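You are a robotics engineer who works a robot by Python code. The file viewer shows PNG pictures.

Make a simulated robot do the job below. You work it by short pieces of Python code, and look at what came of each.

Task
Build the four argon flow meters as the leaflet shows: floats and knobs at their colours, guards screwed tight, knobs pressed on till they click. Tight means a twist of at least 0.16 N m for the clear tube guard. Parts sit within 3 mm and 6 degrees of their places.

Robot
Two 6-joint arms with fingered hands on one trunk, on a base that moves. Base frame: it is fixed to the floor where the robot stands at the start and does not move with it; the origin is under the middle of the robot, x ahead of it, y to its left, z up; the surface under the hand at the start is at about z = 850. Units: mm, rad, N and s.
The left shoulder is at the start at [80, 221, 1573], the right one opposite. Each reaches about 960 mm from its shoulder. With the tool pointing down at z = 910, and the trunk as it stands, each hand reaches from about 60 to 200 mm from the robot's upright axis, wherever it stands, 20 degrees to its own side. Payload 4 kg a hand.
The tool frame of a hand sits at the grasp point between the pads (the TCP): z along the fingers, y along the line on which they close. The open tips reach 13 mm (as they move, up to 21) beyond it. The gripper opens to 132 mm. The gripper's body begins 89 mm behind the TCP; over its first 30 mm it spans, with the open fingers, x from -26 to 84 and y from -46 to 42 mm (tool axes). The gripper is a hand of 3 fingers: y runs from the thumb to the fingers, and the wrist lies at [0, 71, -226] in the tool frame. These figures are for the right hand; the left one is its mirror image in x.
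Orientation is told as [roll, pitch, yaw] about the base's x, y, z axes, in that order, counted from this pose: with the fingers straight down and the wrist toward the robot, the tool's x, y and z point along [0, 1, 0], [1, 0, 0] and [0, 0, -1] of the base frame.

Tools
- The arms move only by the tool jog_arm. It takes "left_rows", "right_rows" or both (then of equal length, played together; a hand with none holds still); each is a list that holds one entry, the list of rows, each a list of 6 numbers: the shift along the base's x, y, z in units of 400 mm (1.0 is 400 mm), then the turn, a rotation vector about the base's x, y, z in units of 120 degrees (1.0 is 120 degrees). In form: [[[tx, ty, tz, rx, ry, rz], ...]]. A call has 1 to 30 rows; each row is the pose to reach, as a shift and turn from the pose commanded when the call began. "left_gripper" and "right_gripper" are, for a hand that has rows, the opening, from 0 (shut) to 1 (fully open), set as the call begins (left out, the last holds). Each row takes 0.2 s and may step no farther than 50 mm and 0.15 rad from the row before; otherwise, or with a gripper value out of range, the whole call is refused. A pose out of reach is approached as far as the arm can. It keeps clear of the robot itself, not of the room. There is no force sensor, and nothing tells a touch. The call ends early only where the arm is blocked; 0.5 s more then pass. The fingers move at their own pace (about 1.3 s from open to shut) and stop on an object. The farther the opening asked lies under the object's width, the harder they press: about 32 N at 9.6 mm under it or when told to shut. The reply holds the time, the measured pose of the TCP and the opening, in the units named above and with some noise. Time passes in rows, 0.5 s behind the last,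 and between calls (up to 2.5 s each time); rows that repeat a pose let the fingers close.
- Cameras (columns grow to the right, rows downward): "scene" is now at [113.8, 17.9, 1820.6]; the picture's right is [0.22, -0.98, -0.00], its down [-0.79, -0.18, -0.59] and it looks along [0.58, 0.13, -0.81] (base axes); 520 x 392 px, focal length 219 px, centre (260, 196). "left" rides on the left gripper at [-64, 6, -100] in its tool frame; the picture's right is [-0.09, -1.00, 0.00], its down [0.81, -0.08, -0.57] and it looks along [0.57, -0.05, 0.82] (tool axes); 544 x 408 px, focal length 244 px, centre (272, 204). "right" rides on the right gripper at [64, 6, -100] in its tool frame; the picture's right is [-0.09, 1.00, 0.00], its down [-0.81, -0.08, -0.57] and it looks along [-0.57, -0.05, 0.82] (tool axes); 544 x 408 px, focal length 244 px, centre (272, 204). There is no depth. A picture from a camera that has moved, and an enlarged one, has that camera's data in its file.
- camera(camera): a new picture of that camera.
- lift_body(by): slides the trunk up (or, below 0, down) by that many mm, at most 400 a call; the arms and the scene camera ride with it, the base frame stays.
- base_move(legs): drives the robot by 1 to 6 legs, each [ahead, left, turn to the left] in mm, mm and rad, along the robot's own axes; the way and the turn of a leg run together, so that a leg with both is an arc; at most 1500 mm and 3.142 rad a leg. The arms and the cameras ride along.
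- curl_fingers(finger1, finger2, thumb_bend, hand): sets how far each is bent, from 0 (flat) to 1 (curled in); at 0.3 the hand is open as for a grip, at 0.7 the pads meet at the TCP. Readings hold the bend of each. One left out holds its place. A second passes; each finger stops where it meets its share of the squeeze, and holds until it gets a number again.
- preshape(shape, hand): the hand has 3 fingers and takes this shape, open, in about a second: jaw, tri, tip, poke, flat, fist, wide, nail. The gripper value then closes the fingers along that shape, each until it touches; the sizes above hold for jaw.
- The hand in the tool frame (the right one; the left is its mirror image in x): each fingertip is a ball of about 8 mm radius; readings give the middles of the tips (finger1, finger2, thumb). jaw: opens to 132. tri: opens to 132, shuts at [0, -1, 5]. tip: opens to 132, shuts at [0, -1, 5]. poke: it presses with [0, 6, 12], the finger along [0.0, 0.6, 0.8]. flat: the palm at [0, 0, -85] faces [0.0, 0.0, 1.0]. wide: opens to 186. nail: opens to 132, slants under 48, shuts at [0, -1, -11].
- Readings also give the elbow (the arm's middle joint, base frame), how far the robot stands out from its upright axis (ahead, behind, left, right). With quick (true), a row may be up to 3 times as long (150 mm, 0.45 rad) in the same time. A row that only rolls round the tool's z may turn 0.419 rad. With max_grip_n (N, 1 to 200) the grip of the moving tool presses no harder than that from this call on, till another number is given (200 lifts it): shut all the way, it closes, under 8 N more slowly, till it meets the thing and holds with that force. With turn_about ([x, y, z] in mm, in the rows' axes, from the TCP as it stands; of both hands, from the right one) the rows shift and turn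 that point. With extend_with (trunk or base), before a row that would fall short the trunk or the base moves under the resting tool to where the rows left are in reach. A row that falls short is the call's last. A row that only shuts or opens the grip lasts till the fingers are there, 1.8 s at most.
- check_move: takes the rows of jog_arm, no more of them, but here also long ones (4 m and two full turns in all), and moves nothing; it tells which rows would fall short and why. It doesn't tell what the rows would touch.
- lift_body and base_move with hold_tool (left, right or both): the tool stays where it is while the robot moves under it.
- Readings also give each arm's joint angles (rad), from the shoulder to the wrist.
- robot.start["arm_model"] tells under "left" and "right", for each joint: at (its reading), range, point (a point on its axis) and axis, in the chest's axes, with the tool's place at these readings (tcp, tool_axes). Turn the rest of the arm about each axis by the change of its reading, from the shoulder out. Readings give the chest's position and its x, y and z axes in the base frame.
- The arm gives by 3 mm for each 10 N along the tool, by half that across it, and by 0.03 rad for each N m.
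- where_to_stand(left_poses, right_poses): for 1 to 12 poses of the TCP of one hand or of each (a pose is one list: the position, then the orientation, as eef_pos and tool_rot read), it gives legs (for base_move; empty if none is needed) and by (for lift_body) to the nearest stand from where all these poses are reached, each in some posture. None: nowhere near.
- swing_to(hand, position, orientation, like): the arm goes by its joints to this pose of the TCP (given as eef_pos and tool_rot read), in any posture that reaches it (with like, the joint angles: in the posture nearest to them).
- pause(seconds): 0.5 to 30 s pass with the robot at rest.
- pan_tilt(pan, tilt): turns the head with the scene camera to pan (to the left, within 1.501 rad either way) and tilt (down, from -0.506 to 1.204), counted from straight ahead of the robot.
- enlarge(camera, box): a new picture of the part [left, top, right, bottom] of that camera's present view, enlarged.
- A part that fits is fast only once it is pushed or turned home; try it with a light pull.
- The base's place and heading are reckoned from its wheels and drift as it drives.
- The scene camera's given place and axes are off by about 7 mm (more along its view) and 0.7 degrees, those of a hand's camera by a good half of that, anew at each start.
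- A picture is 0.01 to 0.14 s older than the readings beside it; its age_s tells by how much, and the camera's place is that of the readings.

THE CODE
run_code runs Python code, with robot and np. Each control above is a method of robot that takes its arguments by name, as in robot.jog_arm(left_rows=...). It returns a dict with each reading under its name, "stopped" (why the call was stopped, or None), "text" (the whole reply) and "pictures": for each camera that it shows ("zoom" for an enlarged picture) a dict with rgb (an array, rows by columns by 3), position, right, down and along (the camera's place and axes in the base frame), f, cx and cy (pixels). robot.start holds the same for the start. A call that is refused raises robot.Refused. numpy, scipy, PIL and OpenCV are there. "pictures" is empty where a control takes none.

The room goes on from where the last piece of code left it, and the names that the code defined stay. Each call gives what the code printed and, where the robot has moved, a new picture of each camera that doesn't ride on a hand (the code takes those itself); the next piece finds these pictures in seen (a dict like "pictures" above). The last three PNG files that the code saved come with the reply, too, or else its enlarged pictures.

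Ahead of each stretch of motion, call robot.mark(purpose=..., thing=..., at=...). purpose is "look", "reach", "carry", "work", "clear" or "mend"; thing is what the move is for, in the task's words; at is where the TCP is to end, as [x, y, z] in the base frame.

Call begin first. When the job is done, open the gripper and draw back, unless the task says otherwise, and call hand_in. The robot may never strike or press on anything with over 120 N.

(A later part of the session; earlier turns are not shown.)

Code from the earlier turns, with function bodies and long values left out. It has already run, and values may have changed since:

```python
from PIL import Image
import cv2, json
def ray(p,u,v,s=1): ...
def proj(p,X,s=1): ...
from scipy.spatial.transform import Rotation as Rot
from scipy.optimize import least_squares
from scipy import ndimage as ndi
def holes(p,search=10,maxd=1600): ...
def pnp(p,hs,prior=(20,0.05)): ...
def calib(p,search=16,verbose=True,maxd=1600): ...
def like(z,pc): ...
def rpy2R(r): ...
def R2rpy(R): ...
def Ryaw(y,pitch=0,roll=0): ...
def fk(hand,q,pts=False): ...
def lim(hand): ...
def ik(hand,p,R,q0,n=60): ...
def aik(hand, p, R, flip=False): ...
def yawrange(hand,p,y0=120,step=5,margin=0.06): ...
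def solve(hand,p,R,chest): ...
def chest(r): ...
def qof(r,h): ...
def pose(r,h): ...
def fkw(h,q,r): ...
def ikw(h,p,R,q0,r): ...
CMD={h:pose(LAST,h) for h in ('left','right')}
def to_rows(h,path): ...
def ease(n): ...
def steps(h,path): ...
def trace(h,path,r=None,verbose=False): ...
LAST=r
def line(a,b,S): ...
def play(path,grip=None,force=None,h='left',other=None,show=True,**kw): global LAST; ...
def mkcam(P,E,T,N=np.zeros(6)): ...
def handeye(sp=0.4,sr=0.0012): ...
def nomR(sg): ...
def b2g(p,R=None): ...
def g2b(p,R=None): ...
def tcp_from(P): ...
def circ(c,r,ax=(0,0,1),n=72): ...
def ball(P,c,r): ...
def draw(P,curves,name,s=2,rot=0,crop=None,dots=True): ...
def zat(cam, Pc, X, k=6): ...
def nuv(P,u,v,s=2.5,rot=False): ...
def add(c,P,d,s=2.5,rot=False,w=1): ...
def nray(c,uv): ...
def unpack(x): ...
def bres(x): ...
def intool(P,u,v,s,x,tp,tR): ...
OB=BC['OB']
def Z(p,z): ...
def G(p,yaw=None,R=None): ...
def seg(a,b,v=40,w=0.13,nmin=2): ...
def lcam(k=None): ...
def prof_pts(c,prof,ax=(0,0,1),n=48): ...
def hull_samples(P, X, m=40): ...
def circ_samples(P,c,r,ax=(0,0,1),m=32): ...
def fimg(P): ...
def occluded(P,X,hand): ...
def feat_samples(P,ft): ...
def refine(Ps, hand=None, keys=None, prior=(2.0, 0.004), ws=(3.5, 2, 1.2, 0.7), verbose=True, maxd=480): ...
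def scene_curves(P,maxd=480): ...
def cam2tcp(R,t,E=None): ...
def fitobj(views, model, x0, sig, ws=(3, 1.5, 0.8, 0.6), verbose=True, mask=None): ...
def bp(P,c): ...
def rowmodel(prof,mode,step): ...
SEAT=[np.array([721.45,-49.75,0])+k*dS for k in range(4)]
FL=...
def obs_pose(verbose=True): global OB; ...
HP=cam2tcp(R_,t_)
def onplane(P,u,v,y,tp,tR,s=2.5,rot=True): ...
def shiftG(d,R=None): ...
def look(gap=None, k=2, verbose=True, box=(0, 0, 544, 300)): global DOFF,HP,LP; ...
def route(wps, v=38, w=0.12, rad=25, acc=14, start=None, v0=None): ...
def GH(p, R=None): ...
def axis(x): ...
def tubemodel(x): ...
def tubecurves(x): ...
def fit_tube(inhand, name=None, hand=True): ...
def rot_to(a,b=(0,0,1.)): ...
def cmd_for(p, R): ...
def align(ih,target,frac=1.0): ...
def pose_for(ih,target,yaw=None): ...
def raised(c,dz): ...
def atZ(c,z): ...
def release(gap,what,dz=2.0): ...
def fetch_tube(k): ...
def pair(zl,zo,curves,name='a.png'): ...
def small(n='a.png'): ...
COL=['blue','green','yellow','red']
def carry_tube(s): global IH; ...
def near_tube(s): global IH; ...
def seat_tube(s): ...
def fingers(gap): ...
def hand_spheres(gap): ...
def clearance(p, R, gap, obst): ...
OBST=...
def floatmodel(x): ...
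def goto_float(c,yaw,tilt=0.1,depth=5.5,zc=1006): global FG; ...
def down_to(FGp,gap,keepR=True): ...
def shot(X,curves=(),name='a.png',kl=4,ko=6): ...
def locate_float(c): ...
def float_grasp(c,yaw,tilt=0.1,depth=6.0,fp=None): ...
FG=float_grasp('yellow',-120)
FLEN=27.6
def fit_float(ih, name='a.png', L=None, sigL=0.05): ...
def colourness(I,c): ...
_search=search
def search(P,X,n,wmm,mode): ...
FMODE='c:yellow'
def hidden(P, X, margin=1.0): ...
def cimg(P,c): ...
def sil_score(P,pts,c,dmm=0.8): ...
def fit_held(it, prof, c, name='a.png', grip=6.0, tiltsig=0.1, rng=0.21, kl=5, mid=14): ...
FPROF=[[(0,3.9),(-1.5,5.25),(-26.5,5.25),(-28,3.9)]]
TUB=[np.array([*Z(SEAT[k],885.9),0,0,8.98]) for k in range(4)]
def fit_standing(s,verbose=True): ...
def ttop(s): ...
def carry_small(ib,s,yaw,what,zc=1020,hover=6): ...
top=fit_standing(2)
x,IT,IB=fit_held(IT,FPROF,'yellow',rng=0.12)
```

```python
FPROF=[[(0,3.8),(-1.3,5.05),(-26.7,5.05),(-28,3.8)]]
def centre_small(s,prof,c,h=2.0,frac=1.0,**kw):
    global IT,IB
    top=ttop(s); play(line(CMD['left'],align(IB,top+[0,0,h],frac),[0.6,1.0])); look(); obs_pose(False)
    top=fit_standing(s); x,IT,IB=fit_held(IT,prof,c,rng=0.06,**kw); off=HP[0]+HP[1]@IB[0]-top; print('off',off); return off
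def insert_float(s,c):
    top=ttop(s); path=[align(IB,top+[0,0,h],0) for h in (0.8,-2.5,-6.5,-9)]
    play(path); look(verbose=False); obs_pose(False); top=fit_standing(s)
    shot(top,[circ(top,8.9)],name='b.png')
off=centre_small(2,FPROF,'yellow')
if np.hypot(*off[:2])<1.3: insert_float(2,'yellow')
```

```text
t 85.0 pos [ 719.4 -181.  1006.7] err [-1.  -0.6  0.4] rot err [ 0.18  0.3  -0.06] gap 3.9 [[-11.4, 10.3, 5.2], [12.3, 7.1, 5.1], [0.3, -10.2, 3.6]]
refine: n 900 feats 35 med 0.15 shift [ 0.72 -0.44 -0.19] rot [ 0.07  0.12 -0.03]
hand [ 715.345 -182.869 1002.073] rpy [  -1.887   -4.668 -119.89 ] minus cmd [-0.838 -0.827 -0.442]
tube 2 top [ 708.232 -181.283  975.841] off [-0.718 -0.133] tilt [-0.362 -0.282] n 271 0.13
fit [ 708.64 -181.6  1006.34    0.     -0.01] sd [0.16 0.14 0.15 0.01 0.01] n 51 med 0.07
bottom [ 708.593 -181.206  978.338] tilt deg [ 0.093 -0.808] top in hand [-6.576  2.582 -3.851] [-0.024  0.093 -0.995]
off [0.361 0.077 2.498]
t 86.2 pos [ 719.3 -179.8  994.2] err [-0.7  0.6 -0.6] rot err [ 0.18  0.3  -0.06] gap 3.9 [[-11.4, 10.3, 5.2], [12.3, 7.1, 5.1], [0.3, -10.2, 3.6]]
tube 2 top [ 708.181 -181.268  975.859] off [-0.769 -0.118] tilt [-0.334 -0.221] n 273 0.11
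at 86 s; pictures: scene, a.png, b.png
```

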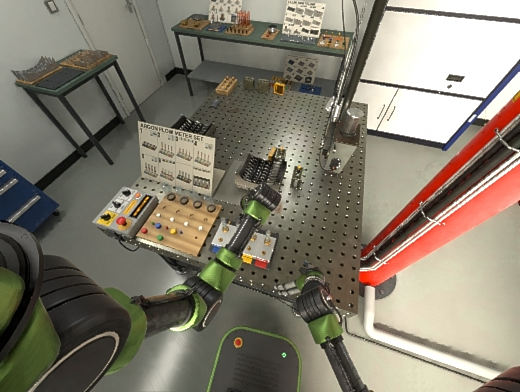

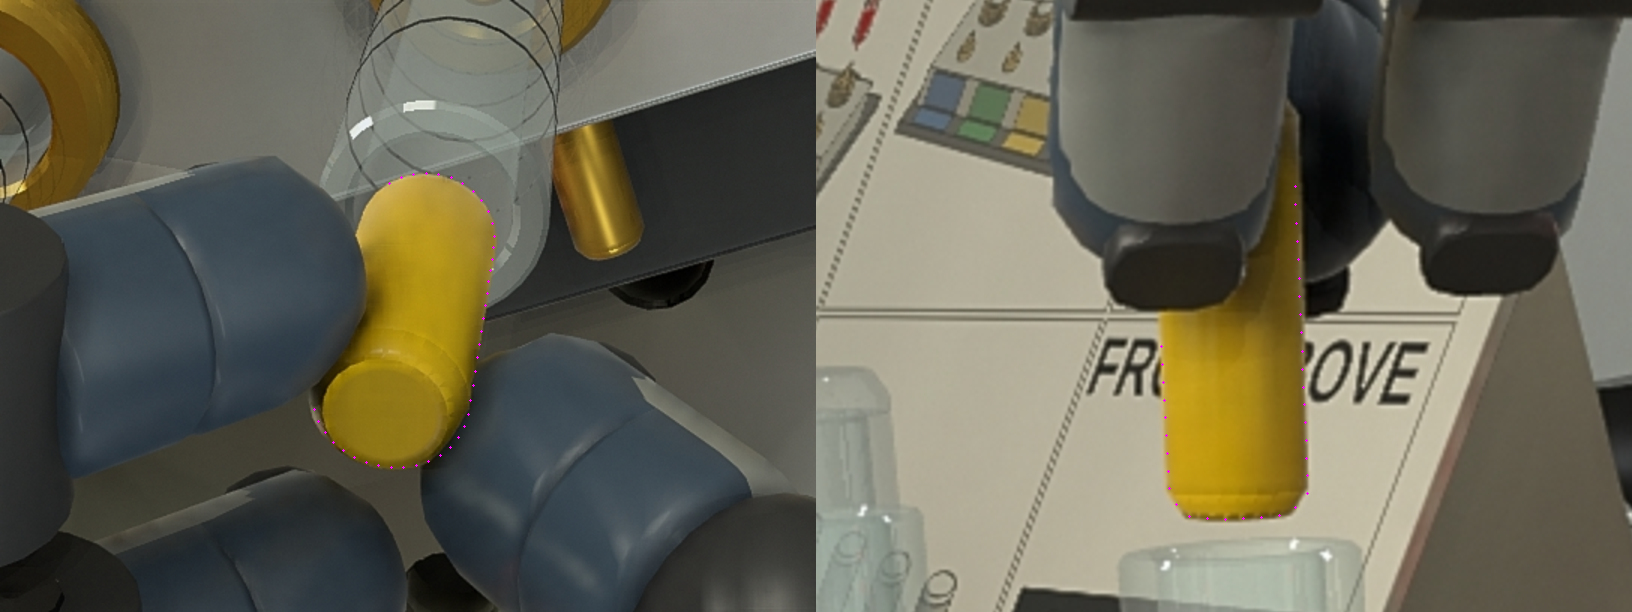

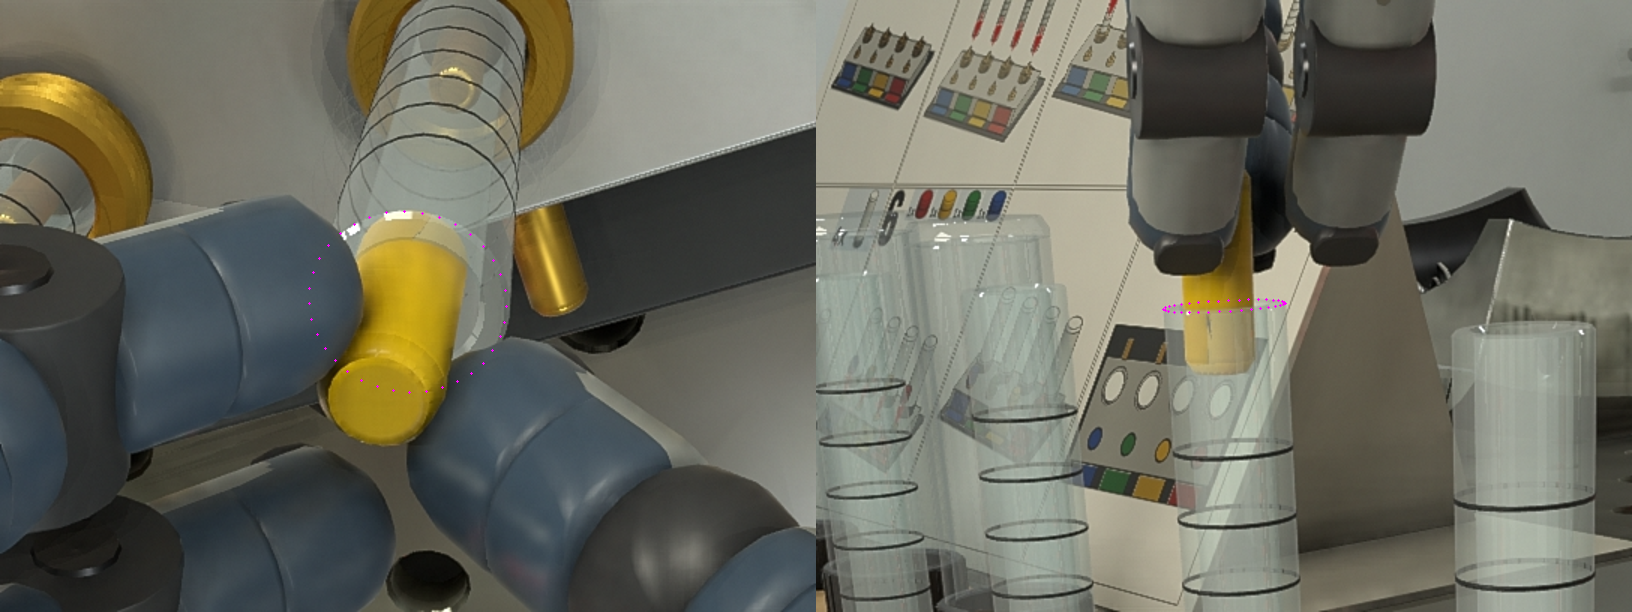

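```python
robot.mark(purpose='clear',thing='yellow float in its tube',at=CMD['left'][0].tolist())
play([CMD['left']],grip=16)
z=zat('right',OB,Z(SEAT[2],935),3); draw(z,[],'a.png',2,180)
OBST.pop('fyellow')
FPOS=np.array([-6.4,2.0,3.0]); FPOS2=np.array([5.0,2.0,3.0])
for c in ('blue','red','green'):
    for fp in (FPOS,FPOS2):
        row=[]
        for yaw in (-138,-130,-122,-114,-106,-98,-90,-80,-70,-60,-50,-42,-35):
            p,R=float_grasp(c,yaw,0.1,6,fp); n,d,o=clearance(p,R,14,{k:v for k,v in OBST.items() if k!='f'+c}); o.pop('board'); n=min(o,key=o.get)
            q,ok=ikw('left',*g2b(p,R),qof(LAST,'left'),LAST); L=lim('left'); m=min((q-L[:,0]).min(),(L[:,1]-q).min()) if ok else -1
            row.append('%d:%s %.1f (%.2f)'%(yaw,n[:4],o[n],m))
        print(c,fp[0],' | '.join(row))
```

```text
t 87.3 pos [ 719.4 -180.   994.4] err [-0.6  0.4 -0.4] rot err [0.22 0.14 0.01] gap 15.5 [[-11.9, 15.2, 5.1], [11.2, 15.5, 4.6], [-0.1, -17.2, 4.0]]
blue -6.4 -138:stop 13.9 (0.17) | -130:kyel 11.8 (0.35) | -122:kyel 8.8 (0.52) | -114:kyel 5.7 (0.68) | -106:kyel 2.5 (0.83) | -98:kyel -0.6 (0.77) | -90:kyel -3.2 (0.70) | -80:kyel -5.8 (0.61) | -70:kyel -7.2 (0.52) | -60:kyel -7.1 (0.43) | -50:kyel -5.3 (0.35) | -42:kyel -3.1 (0.28) | -35:kyel -0.7 (0.23)
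blue 5.0 -138:kyel 3.3 (0.14) | -130:kyel 0.5 (0.32) | -122:kyel -2.3 (0.49) | -114:kyel -4.7 (0.66) | -106:kyel -6.5 (0.81) | -98:kyel -7.3 (0.77) | -90:kyel -7.1 (0.70) | -80:kyel -5.5 (0.61) | -70:kyel -2.7 (0.51) | -60:kyel 0.8 (0.42) | -50:kyel 4.7 (0.33) | -42:kyel 7.9 (0.26) | -35:kyel 10.6 (0.21)
red -6.4 -138:kyel -1.1 (0.01) | -130:kyel 0.7 (0.20) | -122:kyel 3.1 (0.38) | -114:kyel 5.1 (0.56) | -106:kyel 3.7 (0.72) | -98:kblu 2.1 (0.87) | -90:kblu 0.3 (0.81) | -80:kblu -0.9 (0.73) | -70:kblu -0.7 (0.64) | -60:kblu 1.0 (0.55) | -50:kblu 3.8 (0.47) | -42:kblu 6.5 (0.41) | -35:stop 8.9 (0.35)
red 5.0 -138:kyel 3.5 (-1.00) | -130:kyel 2.7 (0.17) | -122:kblu 1.4 (0.36) | -114:kblu -0.2 (0.53) | -106:kblu -0.9 (0.69) | -98:kblu -0.7 (0.85) | -90:kblu 0.4 (0.81) | -80:kyel -0.4 (0.72) | -70:kyel -2.2 (0.63) | -60:kyel -2.4 (0.54) | -50:kyel -1.4 (0.45) | -42:kyel 0.3 (0.38) | -35:kyel 2.0 (0.33)
green -6.4 -138:kblu -8.3 (-1.00) | -130:kblu -7.1 (0.08) | -122:kblu -4.4 (0.28) | -114:kblu -1.8 (0.46) | -106:kblu -2.6 (0.64) | -98:kblu -3.9 (0.80) | -90:kblu -4.6 (0.87) | -80:kblu -4.9 (0.82) | -70:kblu -4.1 (0.77) | -60:kblu -2.4 (0.70) | -50:kblu -0.1 (0.63) | -42:kblu 2.1 (0.56) | -35:kblu 3.7 (0.49)
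green 5.0 -138:kblu -3.6 (-1.00) | -130:kblu -4.6 (0.05) | -122:kblu -4.9 (0.25) | -114:kblu -4.6 (0.43) | -106:kblu -3.9 (0.61) | -98:kblu -2.5 (0.78) | -90:kblu -1.9 (0.93) | -80:kblu -5.3 (0.85) | -70:kblu -8.0 (0.77) | -60:kblu -9.7 (0.68) | -50:kblu -10.4 (0.60) | -42:kblu -9.3 (0.55) | -35:kblu -7.7 (0.50)
at 87 s; pictures: scene, a.png
```

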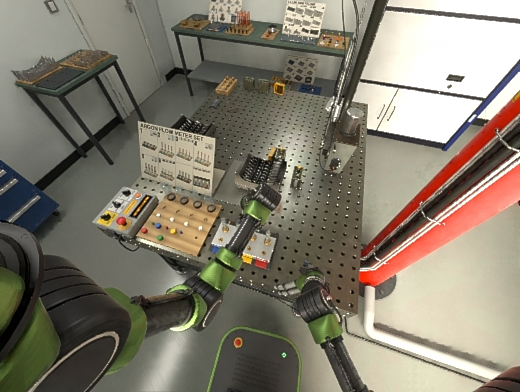

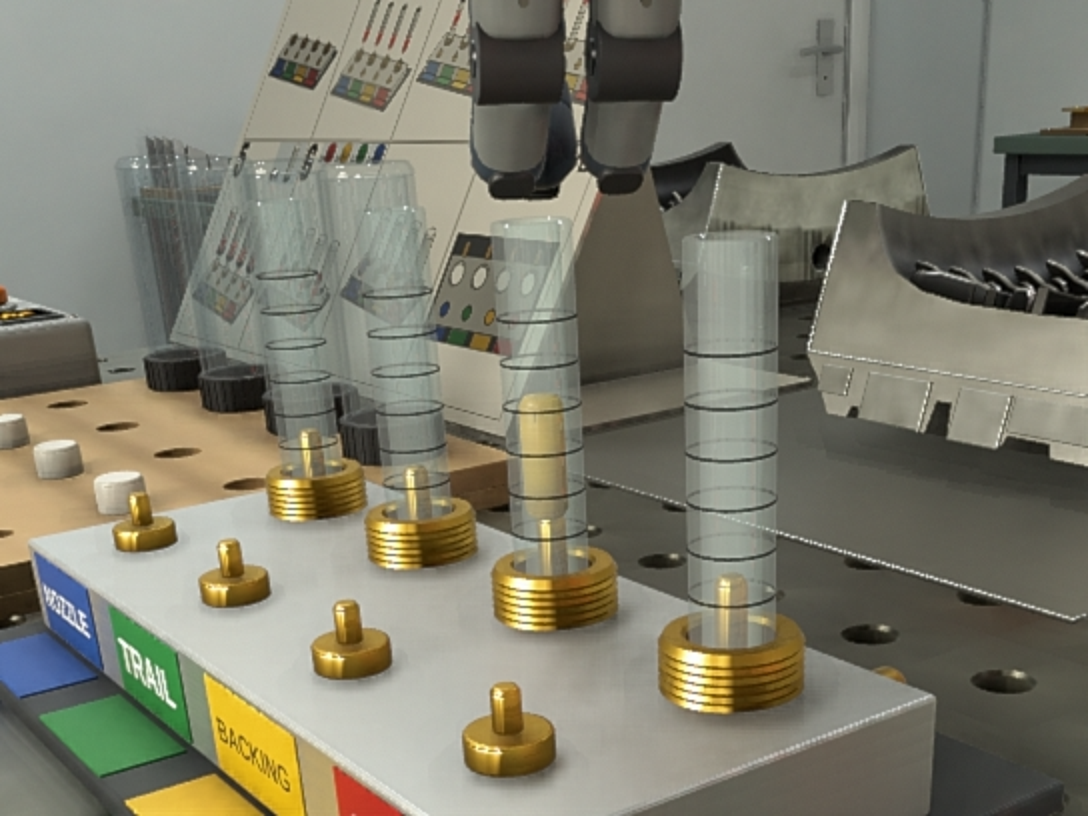

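```python
FLOATP=[(868.2,5.05),(884.1,5.05),(885.4,3.8)]
def pick_float(c,yaw,tilt=0.085,zc=1006,hov=20,gap=16):
    global FG
    FG=float_grasp(c,yaw,tilt); g=GH(*FG); h=raised(g,hov)
    mid=atZ(g,975); path=route([atZ(CMD['left'],zc),(Z(CMD['left'][0]*0.3+g[0]*0.7,zc+3.3) if CMD['left'][0][1]<-60 else mid[0],mid[1]),h] if False else [atZ(CMD['left'],zc),atZ(g,zc-6),h],rad=[10,70]); print(len(path),trace('left',path))
    robot.mark(purpose='reach',thing='%s float'%c,at=g[0].tolist())
    play(path); look(); locate_float(c); FG=float_grasp(c,yaw,tilt); print('hover error',HP[0]-FG[0]-[0,0,hov])
    e=down_to(FG,None if abs(LAST['left_finger_gap']-gap)<3 else gap); et=HP[1].T@e
    shot(Z(FL[c],882),[circ(Z(FL[c],885.3),3.8)],name='a.png')
    return et
def close_float(c):
    robot.mark(purpose='reach',thing='%s float (close on it)'%c,at=CMD['left'][0].tolist())
    play([CMD['left']],grip=3,force=8); look(verbose=False); shot(Z(FL[c],882),[circ(Z(FL[c],885.3),3.8)],name='b.png')
DOFF=np.array([-2.1,-0.4,-0.3])
et=pick_float('blue',-122)
if abs(et[0])<0.9 and abs(et[1])<1.4 and abs(et[2])<1.5: close_float('blue')
```

```text
14 (np.float64(0.29), array([ 0.448,  0.124,  1.482, -0.356, -1.099, -2.494]))
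t 90.6 pos [678.1 145.3 907.4] err [-1.3 -0.4  1.2] rot err [0.1  0.07 0.09] gap 15.6 [[-11.9, 15.2, 5.1], [11.2, 15.5, 4.6], [-0.1, -17.2, 4.0]]
refine: n 305 feats 14 med 0.12 shift [0.43 0.17 1.31] rot [0.09 0.12 0.02]
hand [673.69  144.065 903.711] rpy [  -0.22    -4.82  -121.923] minus cmd [-2.728 -0.149  1.291]
fit [666.59 146.09   0.04] sd [0.14 0.14 0.07] n 29 med 0.07
float off [-1.108  0.789]
hover error [ 0.48  -0.538  1.591]
t 91.9 pos [676.8 146.7 886.1] err [-2.1  0.4  1.5] rot err [0.16 0.17 0.08] gap 15.6 [[-11.9, 15.2, 5.1], [11.2, 15.5, 4.6], [-0.1, -17.2, 4.0]]
refine: n 214 feats 8 med 0.15 shift [ 0.32 -0.57  0.56] rot [ 0.08  0.1  -0.04]
hand [673.268 144.526 880.889] rpy [  -0.191   -4.766 -121.95 ] minus cmd [-2.67  -0.226  0.061]
grasp error [ 0.058 -0.077 -1.231] tool [ 0.094 -0.068  1.229]
t 93.0 pos [676.8 146.9 886. ] err [-2.1  0.6  1.4] rot err [0.1  0.07 0.09] gap 5.3 [[-12.2, 10.3, 5.2], [12.2, 6.0, 4.4], [0.2, -9.7, 3.2]]
at 93 s; pictures: scene, a.png, b.png
```

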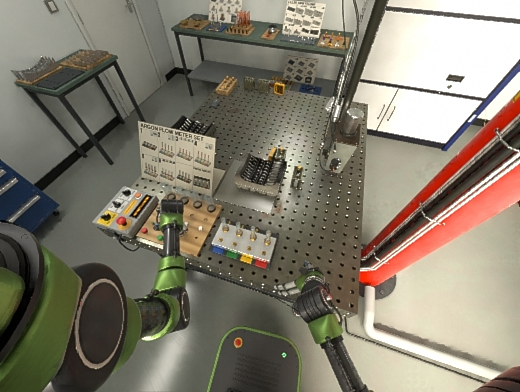

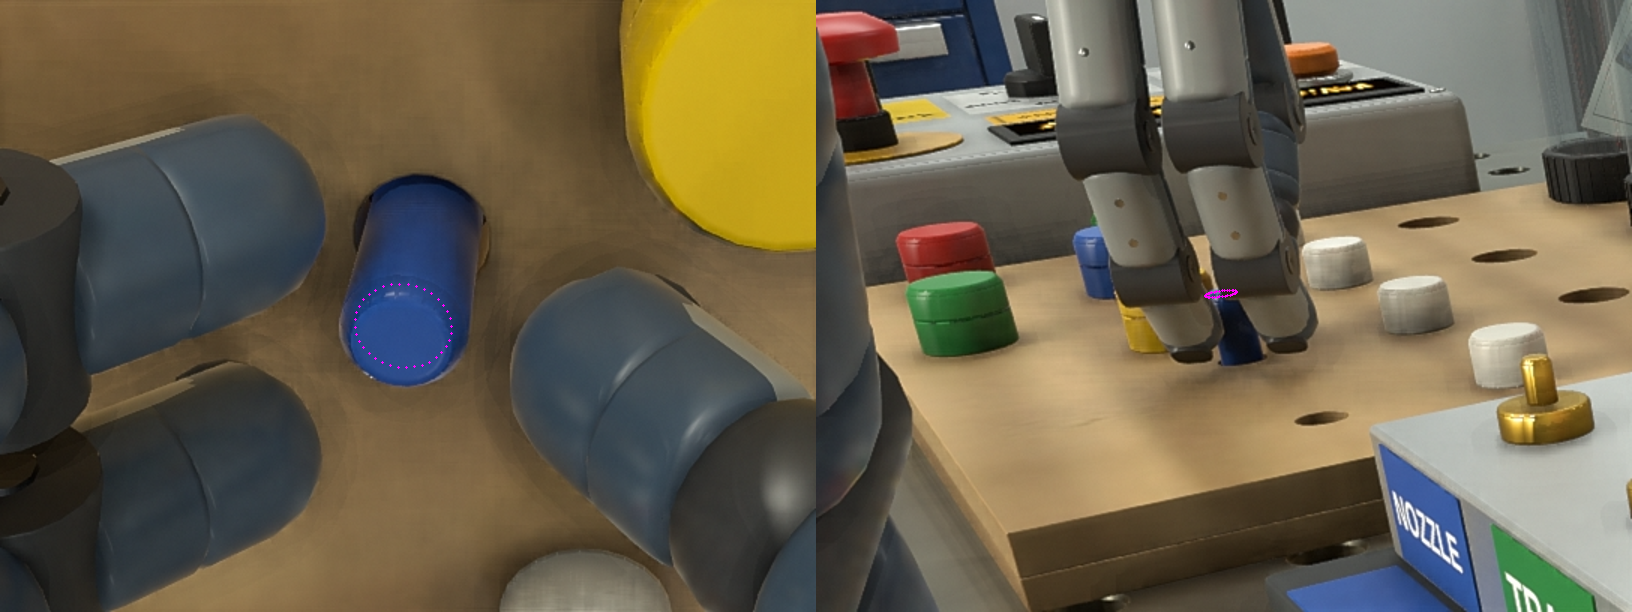

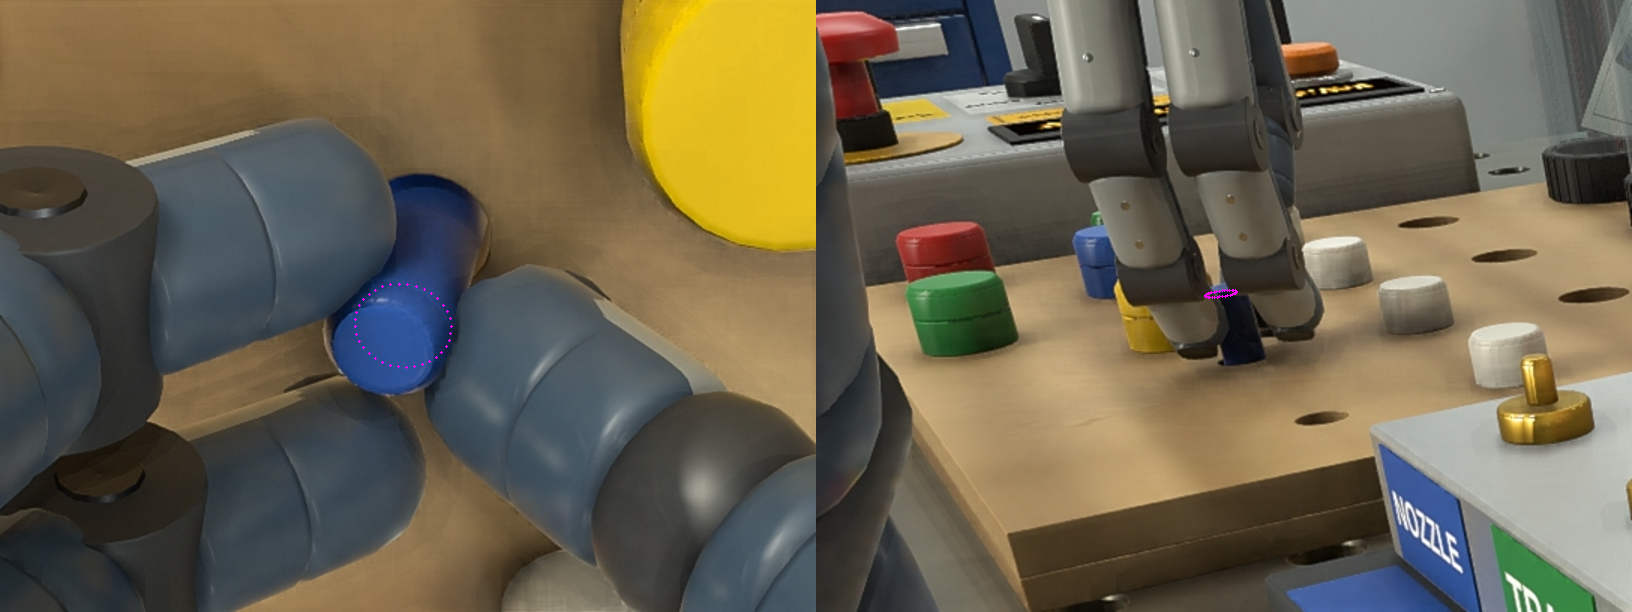

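```python
def carry_small(ib,s,yaw,what,zc=1020,hover=5,r0=70):
    h=GH(*pose_for(ib,ttop(s)+[0,0,hover],np.radians(yaw)))
    a=raised(CMD['left'],30)
    path=route([a,(atZ(CMD['left'],zc)[0],Rot.from_matrix([a[1],h[1]]).mean([0.7,0.3]).as_matrix()),atZ(h,zc),h],rad=[10,r0,10],v0=4,acc=12); print(len(path),trace('left',path),steps('left',path))
    robot.mark(purpose='carry',thing=what,at=raised(h,-14)[0].tolist())
    W=np.array([b2g(p+R@ib[0]) for p,R in path]); W=np.concatenate([np.linspace(a,b,8) for a,b in zip(W,W[1:])])
    near=np.min([np.hypot(*(W[:,:2]-SEAT[k][:2]).T) for k in range(4)],0)<40
    print('lowest near tubes',W[near,2].min().round(1)); assert W[near,2].min()>ttop(s)[2]+hover-2.5
    play(path); look(); obs_pose(False)
def float_to_tube(c,yaw=-120):
    global IT,IB
    s=COL.index(c); it=(np.array([-6.4,2.8,-4.0]),np.array([-0.01,0.09,-0.996])); ib=(it[0]-28*it[1],it[1])
    carry_small(ib,s,yaw,'%s float to the %s tube'%(c,c))
    top=fit_standing(s); x,IT,IB=fit_held(it,FPROF,c); off=x[:3]-axis(x)*28-top; print('off',off); return off
DOFF=np.array([-1.8,-0.5,0.0])
off=float_to_tube('blue')
```

```text
12 (np.float64(0.4), array([-0.025,  0.182,  1.708, -0.531, -1.58 , -2.16 ])) (np.float64(37.88432483825851), 0.006460259760154943)
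lowest near tubes 980.9
t 96.1 pos [ 733.5  -49.9 1009.2] err [-0.2 -1.3  0.8] rot err [-0.21  0.31 -0.05] gap 3.6 [[-12.5, 10.2, 5.9], [11.7, 7.9, 5.1], [0.0, -11.4, 3.7]]
refine: n 669 feats 26 med 0.16 shift [ 1.12  0.03 -0.16] rot [-0.1   0.15 -0.1 ]
hand [ 728.503  -52.022 1004.202] rpy [  -0.727   -5.484 -120.193] minus cmd [-1.466 -1.693 -0.402]
tube 0 top [720.902 -49.56  975.807] off [-0.548  0.19 ] tilt [-0.271 -0.051] n 283 0.11
fit [ 722.69  -51.14 1009.79   -0.01    0.06] sd [0.21 0.17 0.16 0.01 0.02] n 41 med 0.08
bottom [722.861 -52.916 981.849] tilt deg [-0.349  3.644] top in hand [-5.535  2.684 -5.288] [-0.05   0.044 -0.998]
off [ 1.959 -3.356  6.042]
at 96 s; pictures: scene, a.png
```

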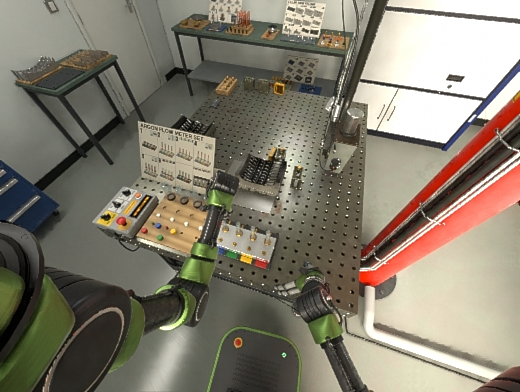

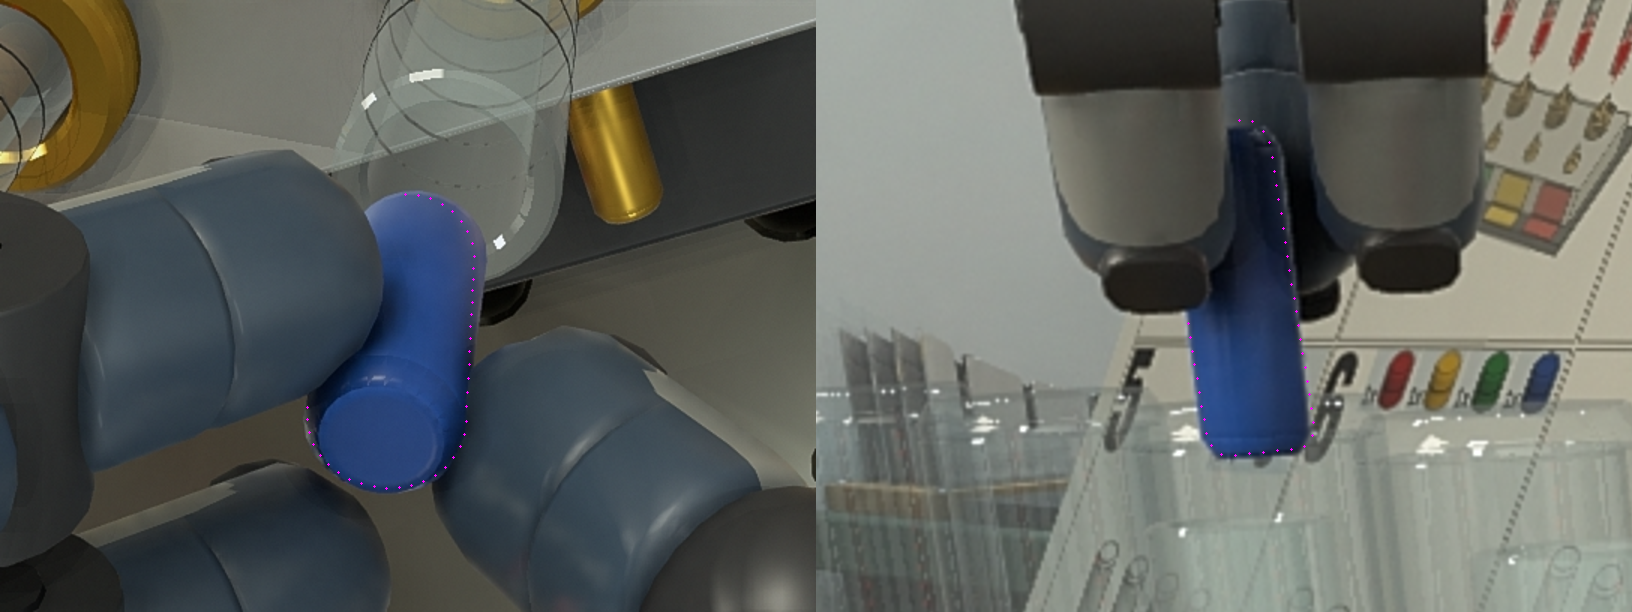

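```python
_fitobj=fitobj
import inspect
def fit_held(it,prof,c,name='a.png',grip=6.0,tiltsig=0.1,rng=0.21,kl=5,mid=14,fmode='edge'):
    t=HP[0]+HP[1]@it[0]; a=HP[1]@it[1]; a/=np.linalg.norm(a); zl=zat('left',LP,t-a*mid,kl); zo=zat('right',OB,t-a*mid,6)
    model=lambda x,m='c:'+c:[('hull',prof_pts(x[:3],p,axis(x),n=32),m) for p in prof]
    x=np.array([*t,a[0]/a[2],a[1]/a[2]]); g=t-a*grip
    def sc(v):
        y=x.copy(); y[3:]+=v[3:]; y[:3]=g+v[:3]+axis(y)*grip
        return sum(sil_score(P,f[1],c) for P in (zl,zo) for f in model(y)),y
    v=np.zeros(5); best=sc(v)[0]
    for tx in np.linspace(-rng,rng,7):
        for ty in np.linspace(-rng,rng,7):
            s=sc(np.array([0,0,0,tx,ty]))[0]
            if s>best: best=s; v=np.array([0,0,0,tx,ty])
    for st in (1.2,0.6):
        for rep in range(4):
            imp=False
            for i in range(5):
                for sg in (1,-1):
                    w=v.copy(); w[i]+=sg*st*(1 if i<3 else 0.04); s=sc(w)[0]
                    if s>best: best=s; v=w; imp=True
            if not imp: break
    mk=lambda P,X,n,k:~hidden(P,X)
    x=fitobj([(zl,None),(zo,None)],model,sc(v)[1],[2,2,2,tiltsig,tiltsig],ws=(1.2,0.8),mask=mk,verbose=False)
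    x=fitobj([(zl,None),(zo,None)],lambda x:model(x,fmode),x,[2,2,2,tiltsig,tiltsig],ws=(1.1,0.8,0.6,0.5),mask=mk)
    def cv(P):
        out=[]
        for f in model(x):
            X,n=hull_samples(P,f[1],60); hd=hidden(P,X); out+=[(np.repeat(X[~hd],2,0),(255,0,255))] if (~hd).sum()>10 else []
        return out
    im=Image.new('RGB',(1632,612)); im.paste(draw(zl,cv(zl),None,1.5),(0,0)); im.paste(draw(zo,cv(zo),None,3,180).crop((408,306,1224,918)),(816,0)); im.save(name)
    Lh=-min(h for p in prof for h,r in p); b=x[:3]-axis(x)*Lh; it=(HP[1].T@(x[:3]-HP[0]),HP[1].T@axis(x)); ib=(HP[1].T@(b-HP[0]),it[1])
    print('bottom',b,'tilt deg',np.degrees(x[3:5]),'top in hand',it[0],it[1]); fit_held.z=(zl,zo); return x,it,ib
x,IT,IB=fit_held(IT,FPROF,'blue',rng=0.06)
off=centre_small(0,FPROF,'blue')
if np.hypot(*off[:2])<1.3: insert_float(0,'blue')
```

```text
fit [ 723.37  -51.35 1009.45    0.04    0.06] sd [0.18 0.19 0.15 0.01 0.01] n 45 med 0.11
bottom [722.246 -53.094 981.528] tilt deg [2.306 3.573] top in hand [-4.837  2.496 -4.973] [-0.009  0.022 -1.   ]
t 96.9 pos [ 729.9  -46.3 1006.2] err [-1.5  0.2  1.2] rot err [ 0.08  0.13 -0.2 ] gap 3.6 [[-12.5, 10.2, 5.9], [11.7, 7.9, 5.1], [0.0, -11.4, 3.7]]
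refine: n 618 feats 23 med 0.16 shift [0.85 0.21 0.06] rot [ 0.05  0.16 -0.11]
hand [ 726.242  -48.197 1001.22 ] rpy [  -0.63    -0.97  -120.175] minus cmd [-1.467  0.018  0.081]
tube 0 top [720.945 -49.491 975.786] off [-0.505  0.259] tilt [-0.236 -0.01 ] n 264 0.12
fit [ 720.99  -48.15 1006.19    0.01    0.  ] sd [0.18 0.2  0.14 0.01 0.01] n 47 med 0.12
bottom [720.621 -48.213 978.197] tilt deg [0.759 0.128] top in hand [-4.616  2.682 -4.88 ] [-0.001  0.008 -1.   ]
off [-0.324  1.278  2.411]
at 97 s; pictures: scene, a.png
```

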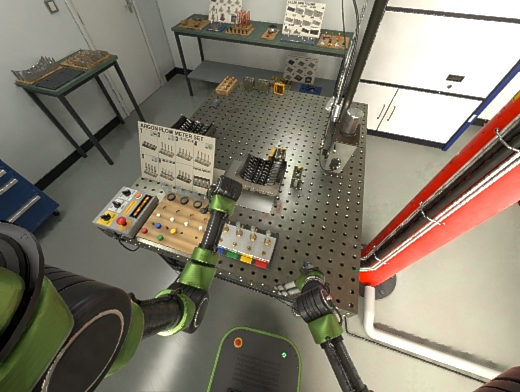

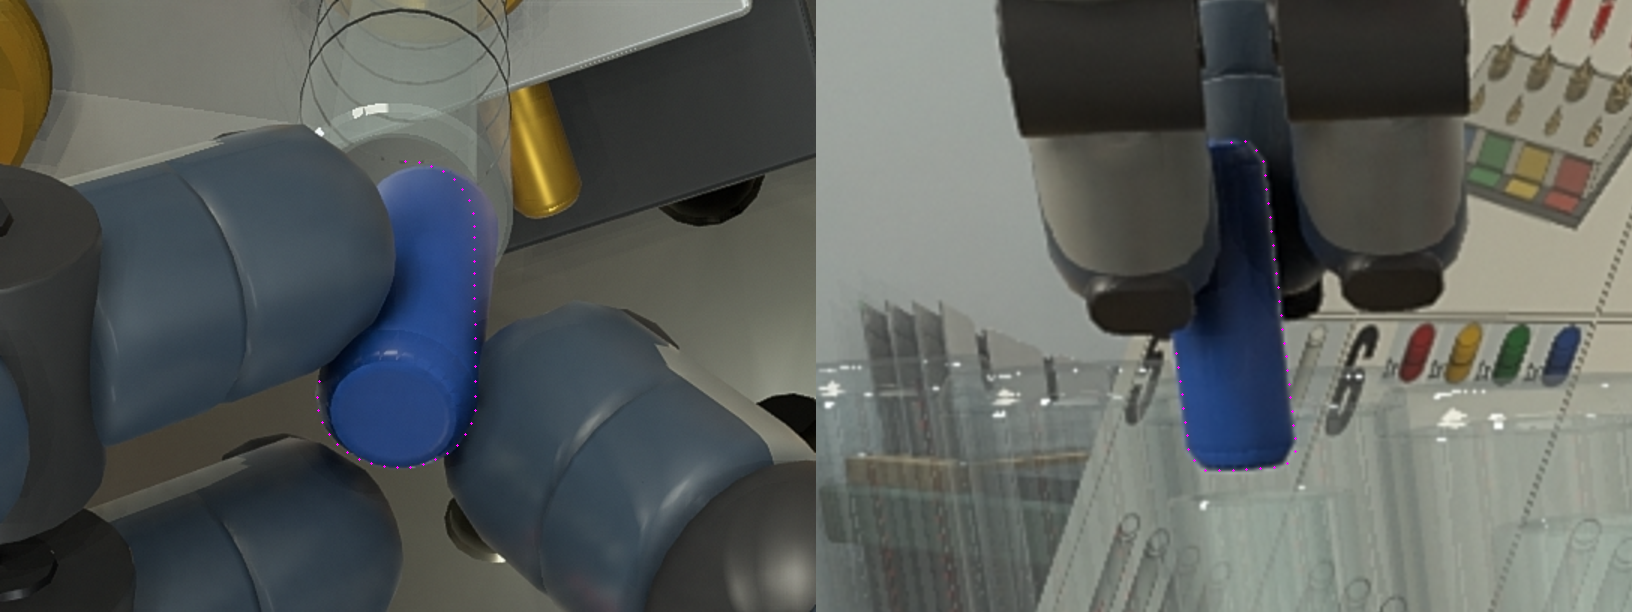

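```python
def refit(x,prof,name='a.png',ws=(2.4,1.8,1.2,0.7,0.5),tiltsig=0.1,fmode='edge'):
    global IT,IB
    zl,zo=fit_held.z; model=lambda x:[('hull',prof_pts(x[:3],p,axis(x),n=32),fmode) for p in prof]
    x=fitobj([(zl,None),(zo,None)],model,x,[2,2,2,tiltsig,tiltsig],ws=ws,mask=lambda P,X,n,k:~hidden(P,X))
    def cv(P):
        out=[]
        for f in model(x):
            X,n=hull_samples(P,f[1],60); hd=hidden(P,X); out+=[(np.repeat(X[~hd],2,0),(255,0,255))] if (~hd).sum()>10 else []
        return out
    im=Image.new('RGB',(1632,612)); im.paste(draw(zl,cv(zl),None,1.5),(0,0)); im.paste(draw(zo,cv(zo),None,3,180).crop((408,306,1224,918)),(816,0)); im.save(name)
    Lh=-min(h for p in prof for h,r in p); b=x[:3]-axis(x)*Lh; IT=(HP[1].T@(x[:3]-HP[0]),HP[1].T@axis(x)); IB=(HP[1].T@(b-HP[0]),IT[1])
    print('refit bottom',b,'tilt deg',np.degrees(x[3:5]),'top in hand',IT[0],IT[1]); return x
def xof(it):
    a=HP[1]@it[1]; return np.array([*(HP[0]+HP[1]@it[0]),a[0]/a[2],a[1]/a[2]])
x=refit(xof(IT),FPROF); print('off',HP[0]+HP[1]@IB[0]-ttop(0))
```

```text
fit [ 721.6   -47.63 1006.14    0.03    0.  ] sd [0.19 0.19 0.15 0.01 0.01] n 45 med 0.11
refit bottom [720.694 -47.759 978.159] tilt deg [1.865 0.271] top in hand [-4.349  1.921 -4.846] [ 0.015 -0.004 -1.   ]
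off [-0.252  1.733  2.374]
at 97 s; pictures: a.png
```

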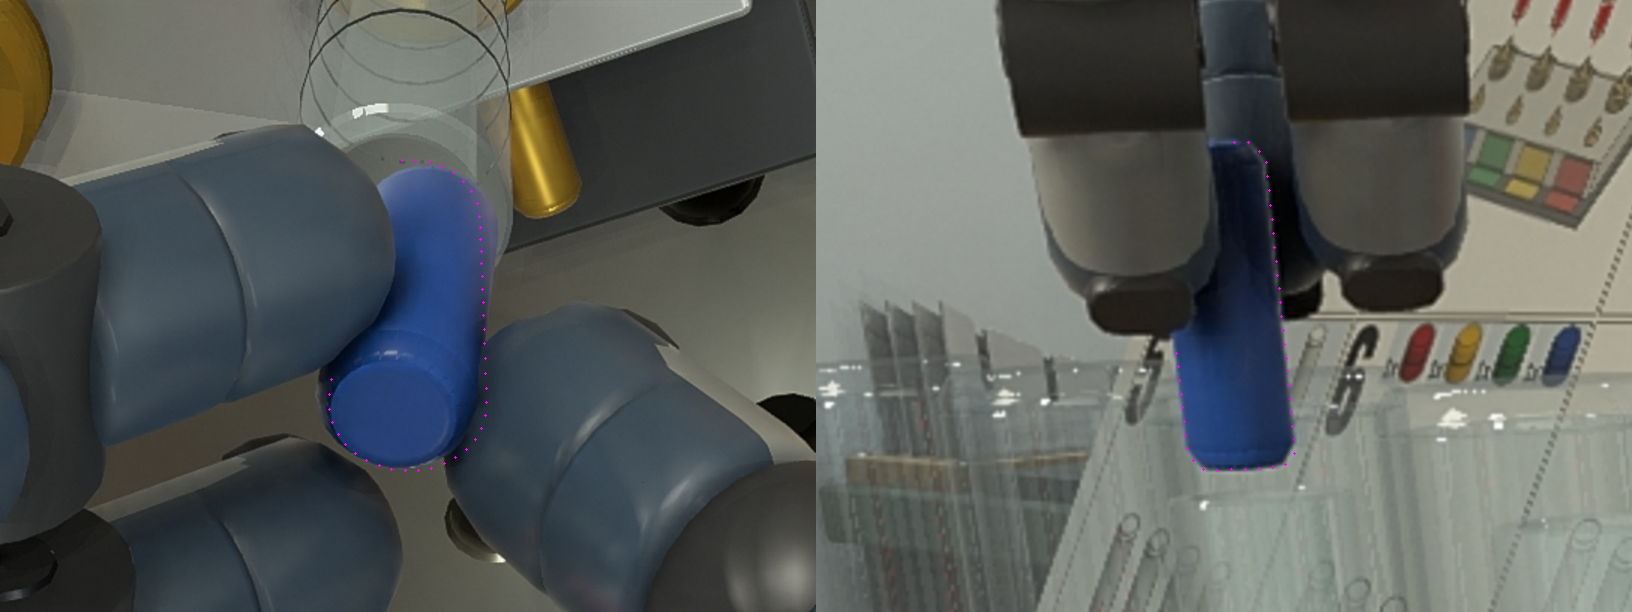

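```python
def rayL(u,v): return ray(fit_held.z[0],u,v,1.5)
def rayO(u,v):
    return ray(fit_held.z[1],544*3-(u-816+408),408*3-(v+306),3)
def manual(prof,pts,x0,name='a.png'):
    # pts: (view, height from the top, u, v): picked centres on the axis
    global IT,IB
    def res(x):
        o=[]
        for vw,h,u,v in pts:
            oo,d=(rayL if vw=='L' else rayO)(u,v); o.append(np.cross(x[:3]+axis(x)*h-oo,d))
        return np.concatenate(o+[(x-x0)*0.01])
    f=least_squares(res,x0); x=f.x; zl,zo=fit_held.z
    cv=lambda P:[(np.repeat(hull_samples(P,prof_pts(x[:3],p,axis(x)),60)[0],2,0),(255,0,255)) for p in prof]
    im=Image.new('RGB',(1632,612)); im.paste(draw(zl,cv(zl),None,1.5),(0,0)); im.paste(draw(zo,cv(zo),None,3,180).crop((408,306,1224,918)),(816,0)); im.save(name)
    Lh=-min(h for p in prof for h,r in p); b=x[:3]-axis(x)*Lh; IT=(HP[1].T@(x[:3]-HP[0]),HP[1].T@axis(x)); IB=(HP[1].T@(b-HP[0]),IT[1])
    print('manual bottom',b,'tilt deg',np.degrees(x[3:5]),'top in hand',IT[0],IT[1],'res',np.abs(f.fun).max().round(2)); return x
x=manual(FPROF,[('L',0,392,413),('L',-26.7,429,231),('O',-28,1239,465),('O',0,1214,143)],xof(IT)); print('off',HP[0]+HP[1]@IB[0]-ttop(0))
```

```text
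manual bottom [721.377 -46.617 978.274] tilt deg [-0.329 -4.154] top in hand [-4.174  2.994 -4.886] [ 0.02   0.082 -0.996] res 0.38
off [0.432 2.874 2.489]
at 97 s; pictures: a.png
```

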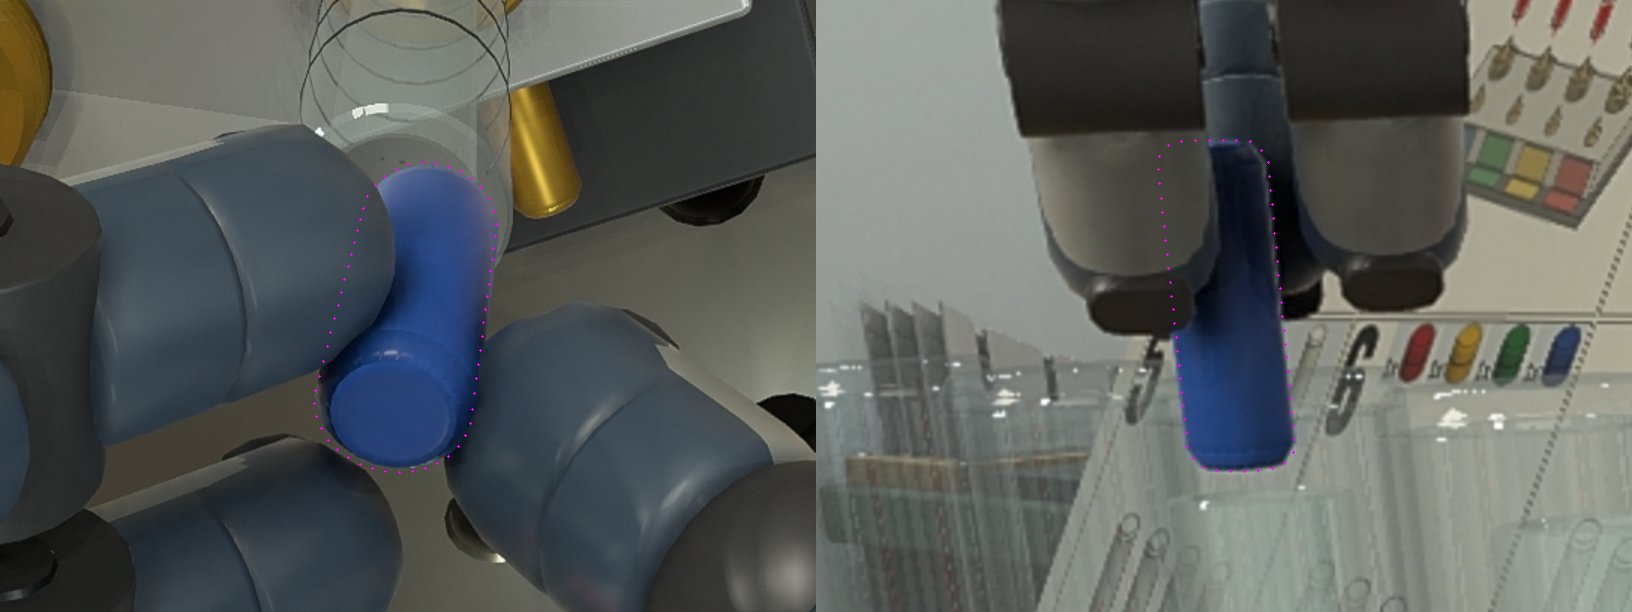

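```python
def recheck(prof,name='a.png',kl=5,mid=14):
    t=HP[0]+HP[1]@IT[0]; a=HP[1]@IT[1]; zl=zat('left',LP,t-a*mid,kl); zo=zat('right',OB,t-a*mid,6); fit_held.z=(zl,zo); x=xof(IT)
    cv=lambda P:[(np.repeat(hull_samples(P,prof_pts(x[:3],p,axis(x)),60)[0],2,0),(255,0,255)) for p in prof]
    im=Image.new('RGB',(1632,612)); im.paste(draw(zl,cv(zl),None,1.5),(0,0)); im.paste(draw(zo,cv(zo),None,3,180).crop((408,306,1224,918)),(816,0)); im.save(name)
def centre2(s,prof,h=1.8,frac=1.0,**kw):
    top=ttop(s); play(line(CMD['left'],align(IB,top+[0,0,h],frac),[0.6,1.0])); look(); obs_pose(False)
    top=fit_standing(s); recheck(prof,**kw); off=HP[0]+HP[1]@IB[0]-top; print('off',off); return off
off=centre2(0,FPROF)
```

```text
t 97.7 pos [ 730.2  -48.8 1004.7] err [-0.9 -1.1  0.4] rot err [-0.15  0.01 -0.16] gap 3.6 [[-12.5, 10.2, 5.9], [11.7, 7.9, 5.1], [0.0, -11.4, 3.7]]
refine: n 666 feats 26 med 0.16 shift [ 1.   -0.06  0.04] rot [ 0.03  0.07 -0.13]
hand [ 726.124  -50.104 1000.53 ] rpy [   1.417   -4.707 -120.308] minus cmd [-1.285 -0.677  0.055]
tube 0 top [720.97  -49.508 975.8  ] off [-0.48   0.242] tilt [-0.205  0.068] n 287 0.1
off [ 0.244 -0.721  1.741]
at 98 s; pictures: scene, a.png
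```

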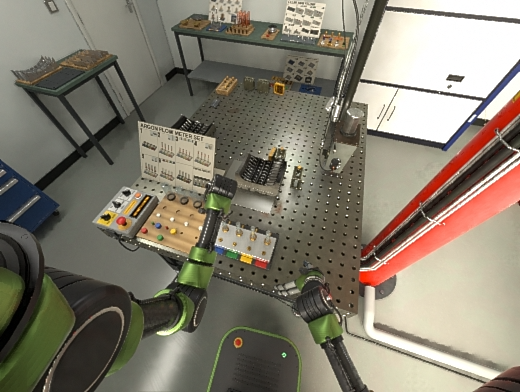

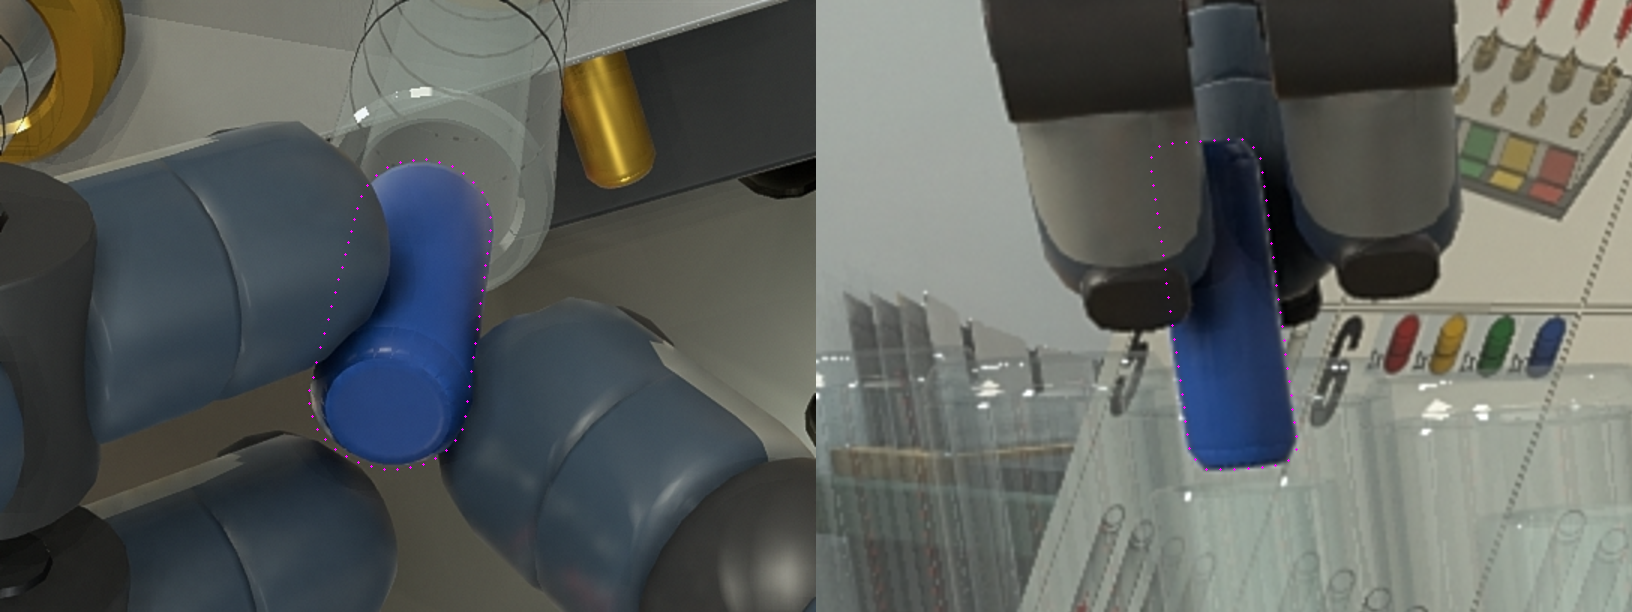

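```python
def drop_float(s,c):
    t0=ttop(s).copy(); insert_float(s,c); moved=np.linalg.norm(ttop(s)-t0); print('tube moved',moved.round(2))
    if moved<0.8:
        robot.mark(purpose='clear',thing='%s float in its tube'%c,at=CMD['left'][0].tolist())
        play([CMD['left']],grip=16,show=False)
        z=zat('right',OB,Z(SEAT[s],935),3); draw(z,[],'c.png',2,180); OBST.pop('f'+c,None)
drop_float(0,'blue')
```

```text
t 98.9 pos [730.1 -46.6 994.4] err [-0.8  0.4  0.8] rot err [-0.15  0.01 -0.16] gap 3.6 [[-12.5, 10.2, 5.9], [11.7, 7.9, 5.1], [0.0, -11.4, 3.7]]
tube 0 top [720.924 -49.455 975.793] off [-0.526  0.295] tilt [-0.229  0.123] n 267 0.1
tube moved 0.07
at 100 s; pictures: scene, b.png, c.png
```

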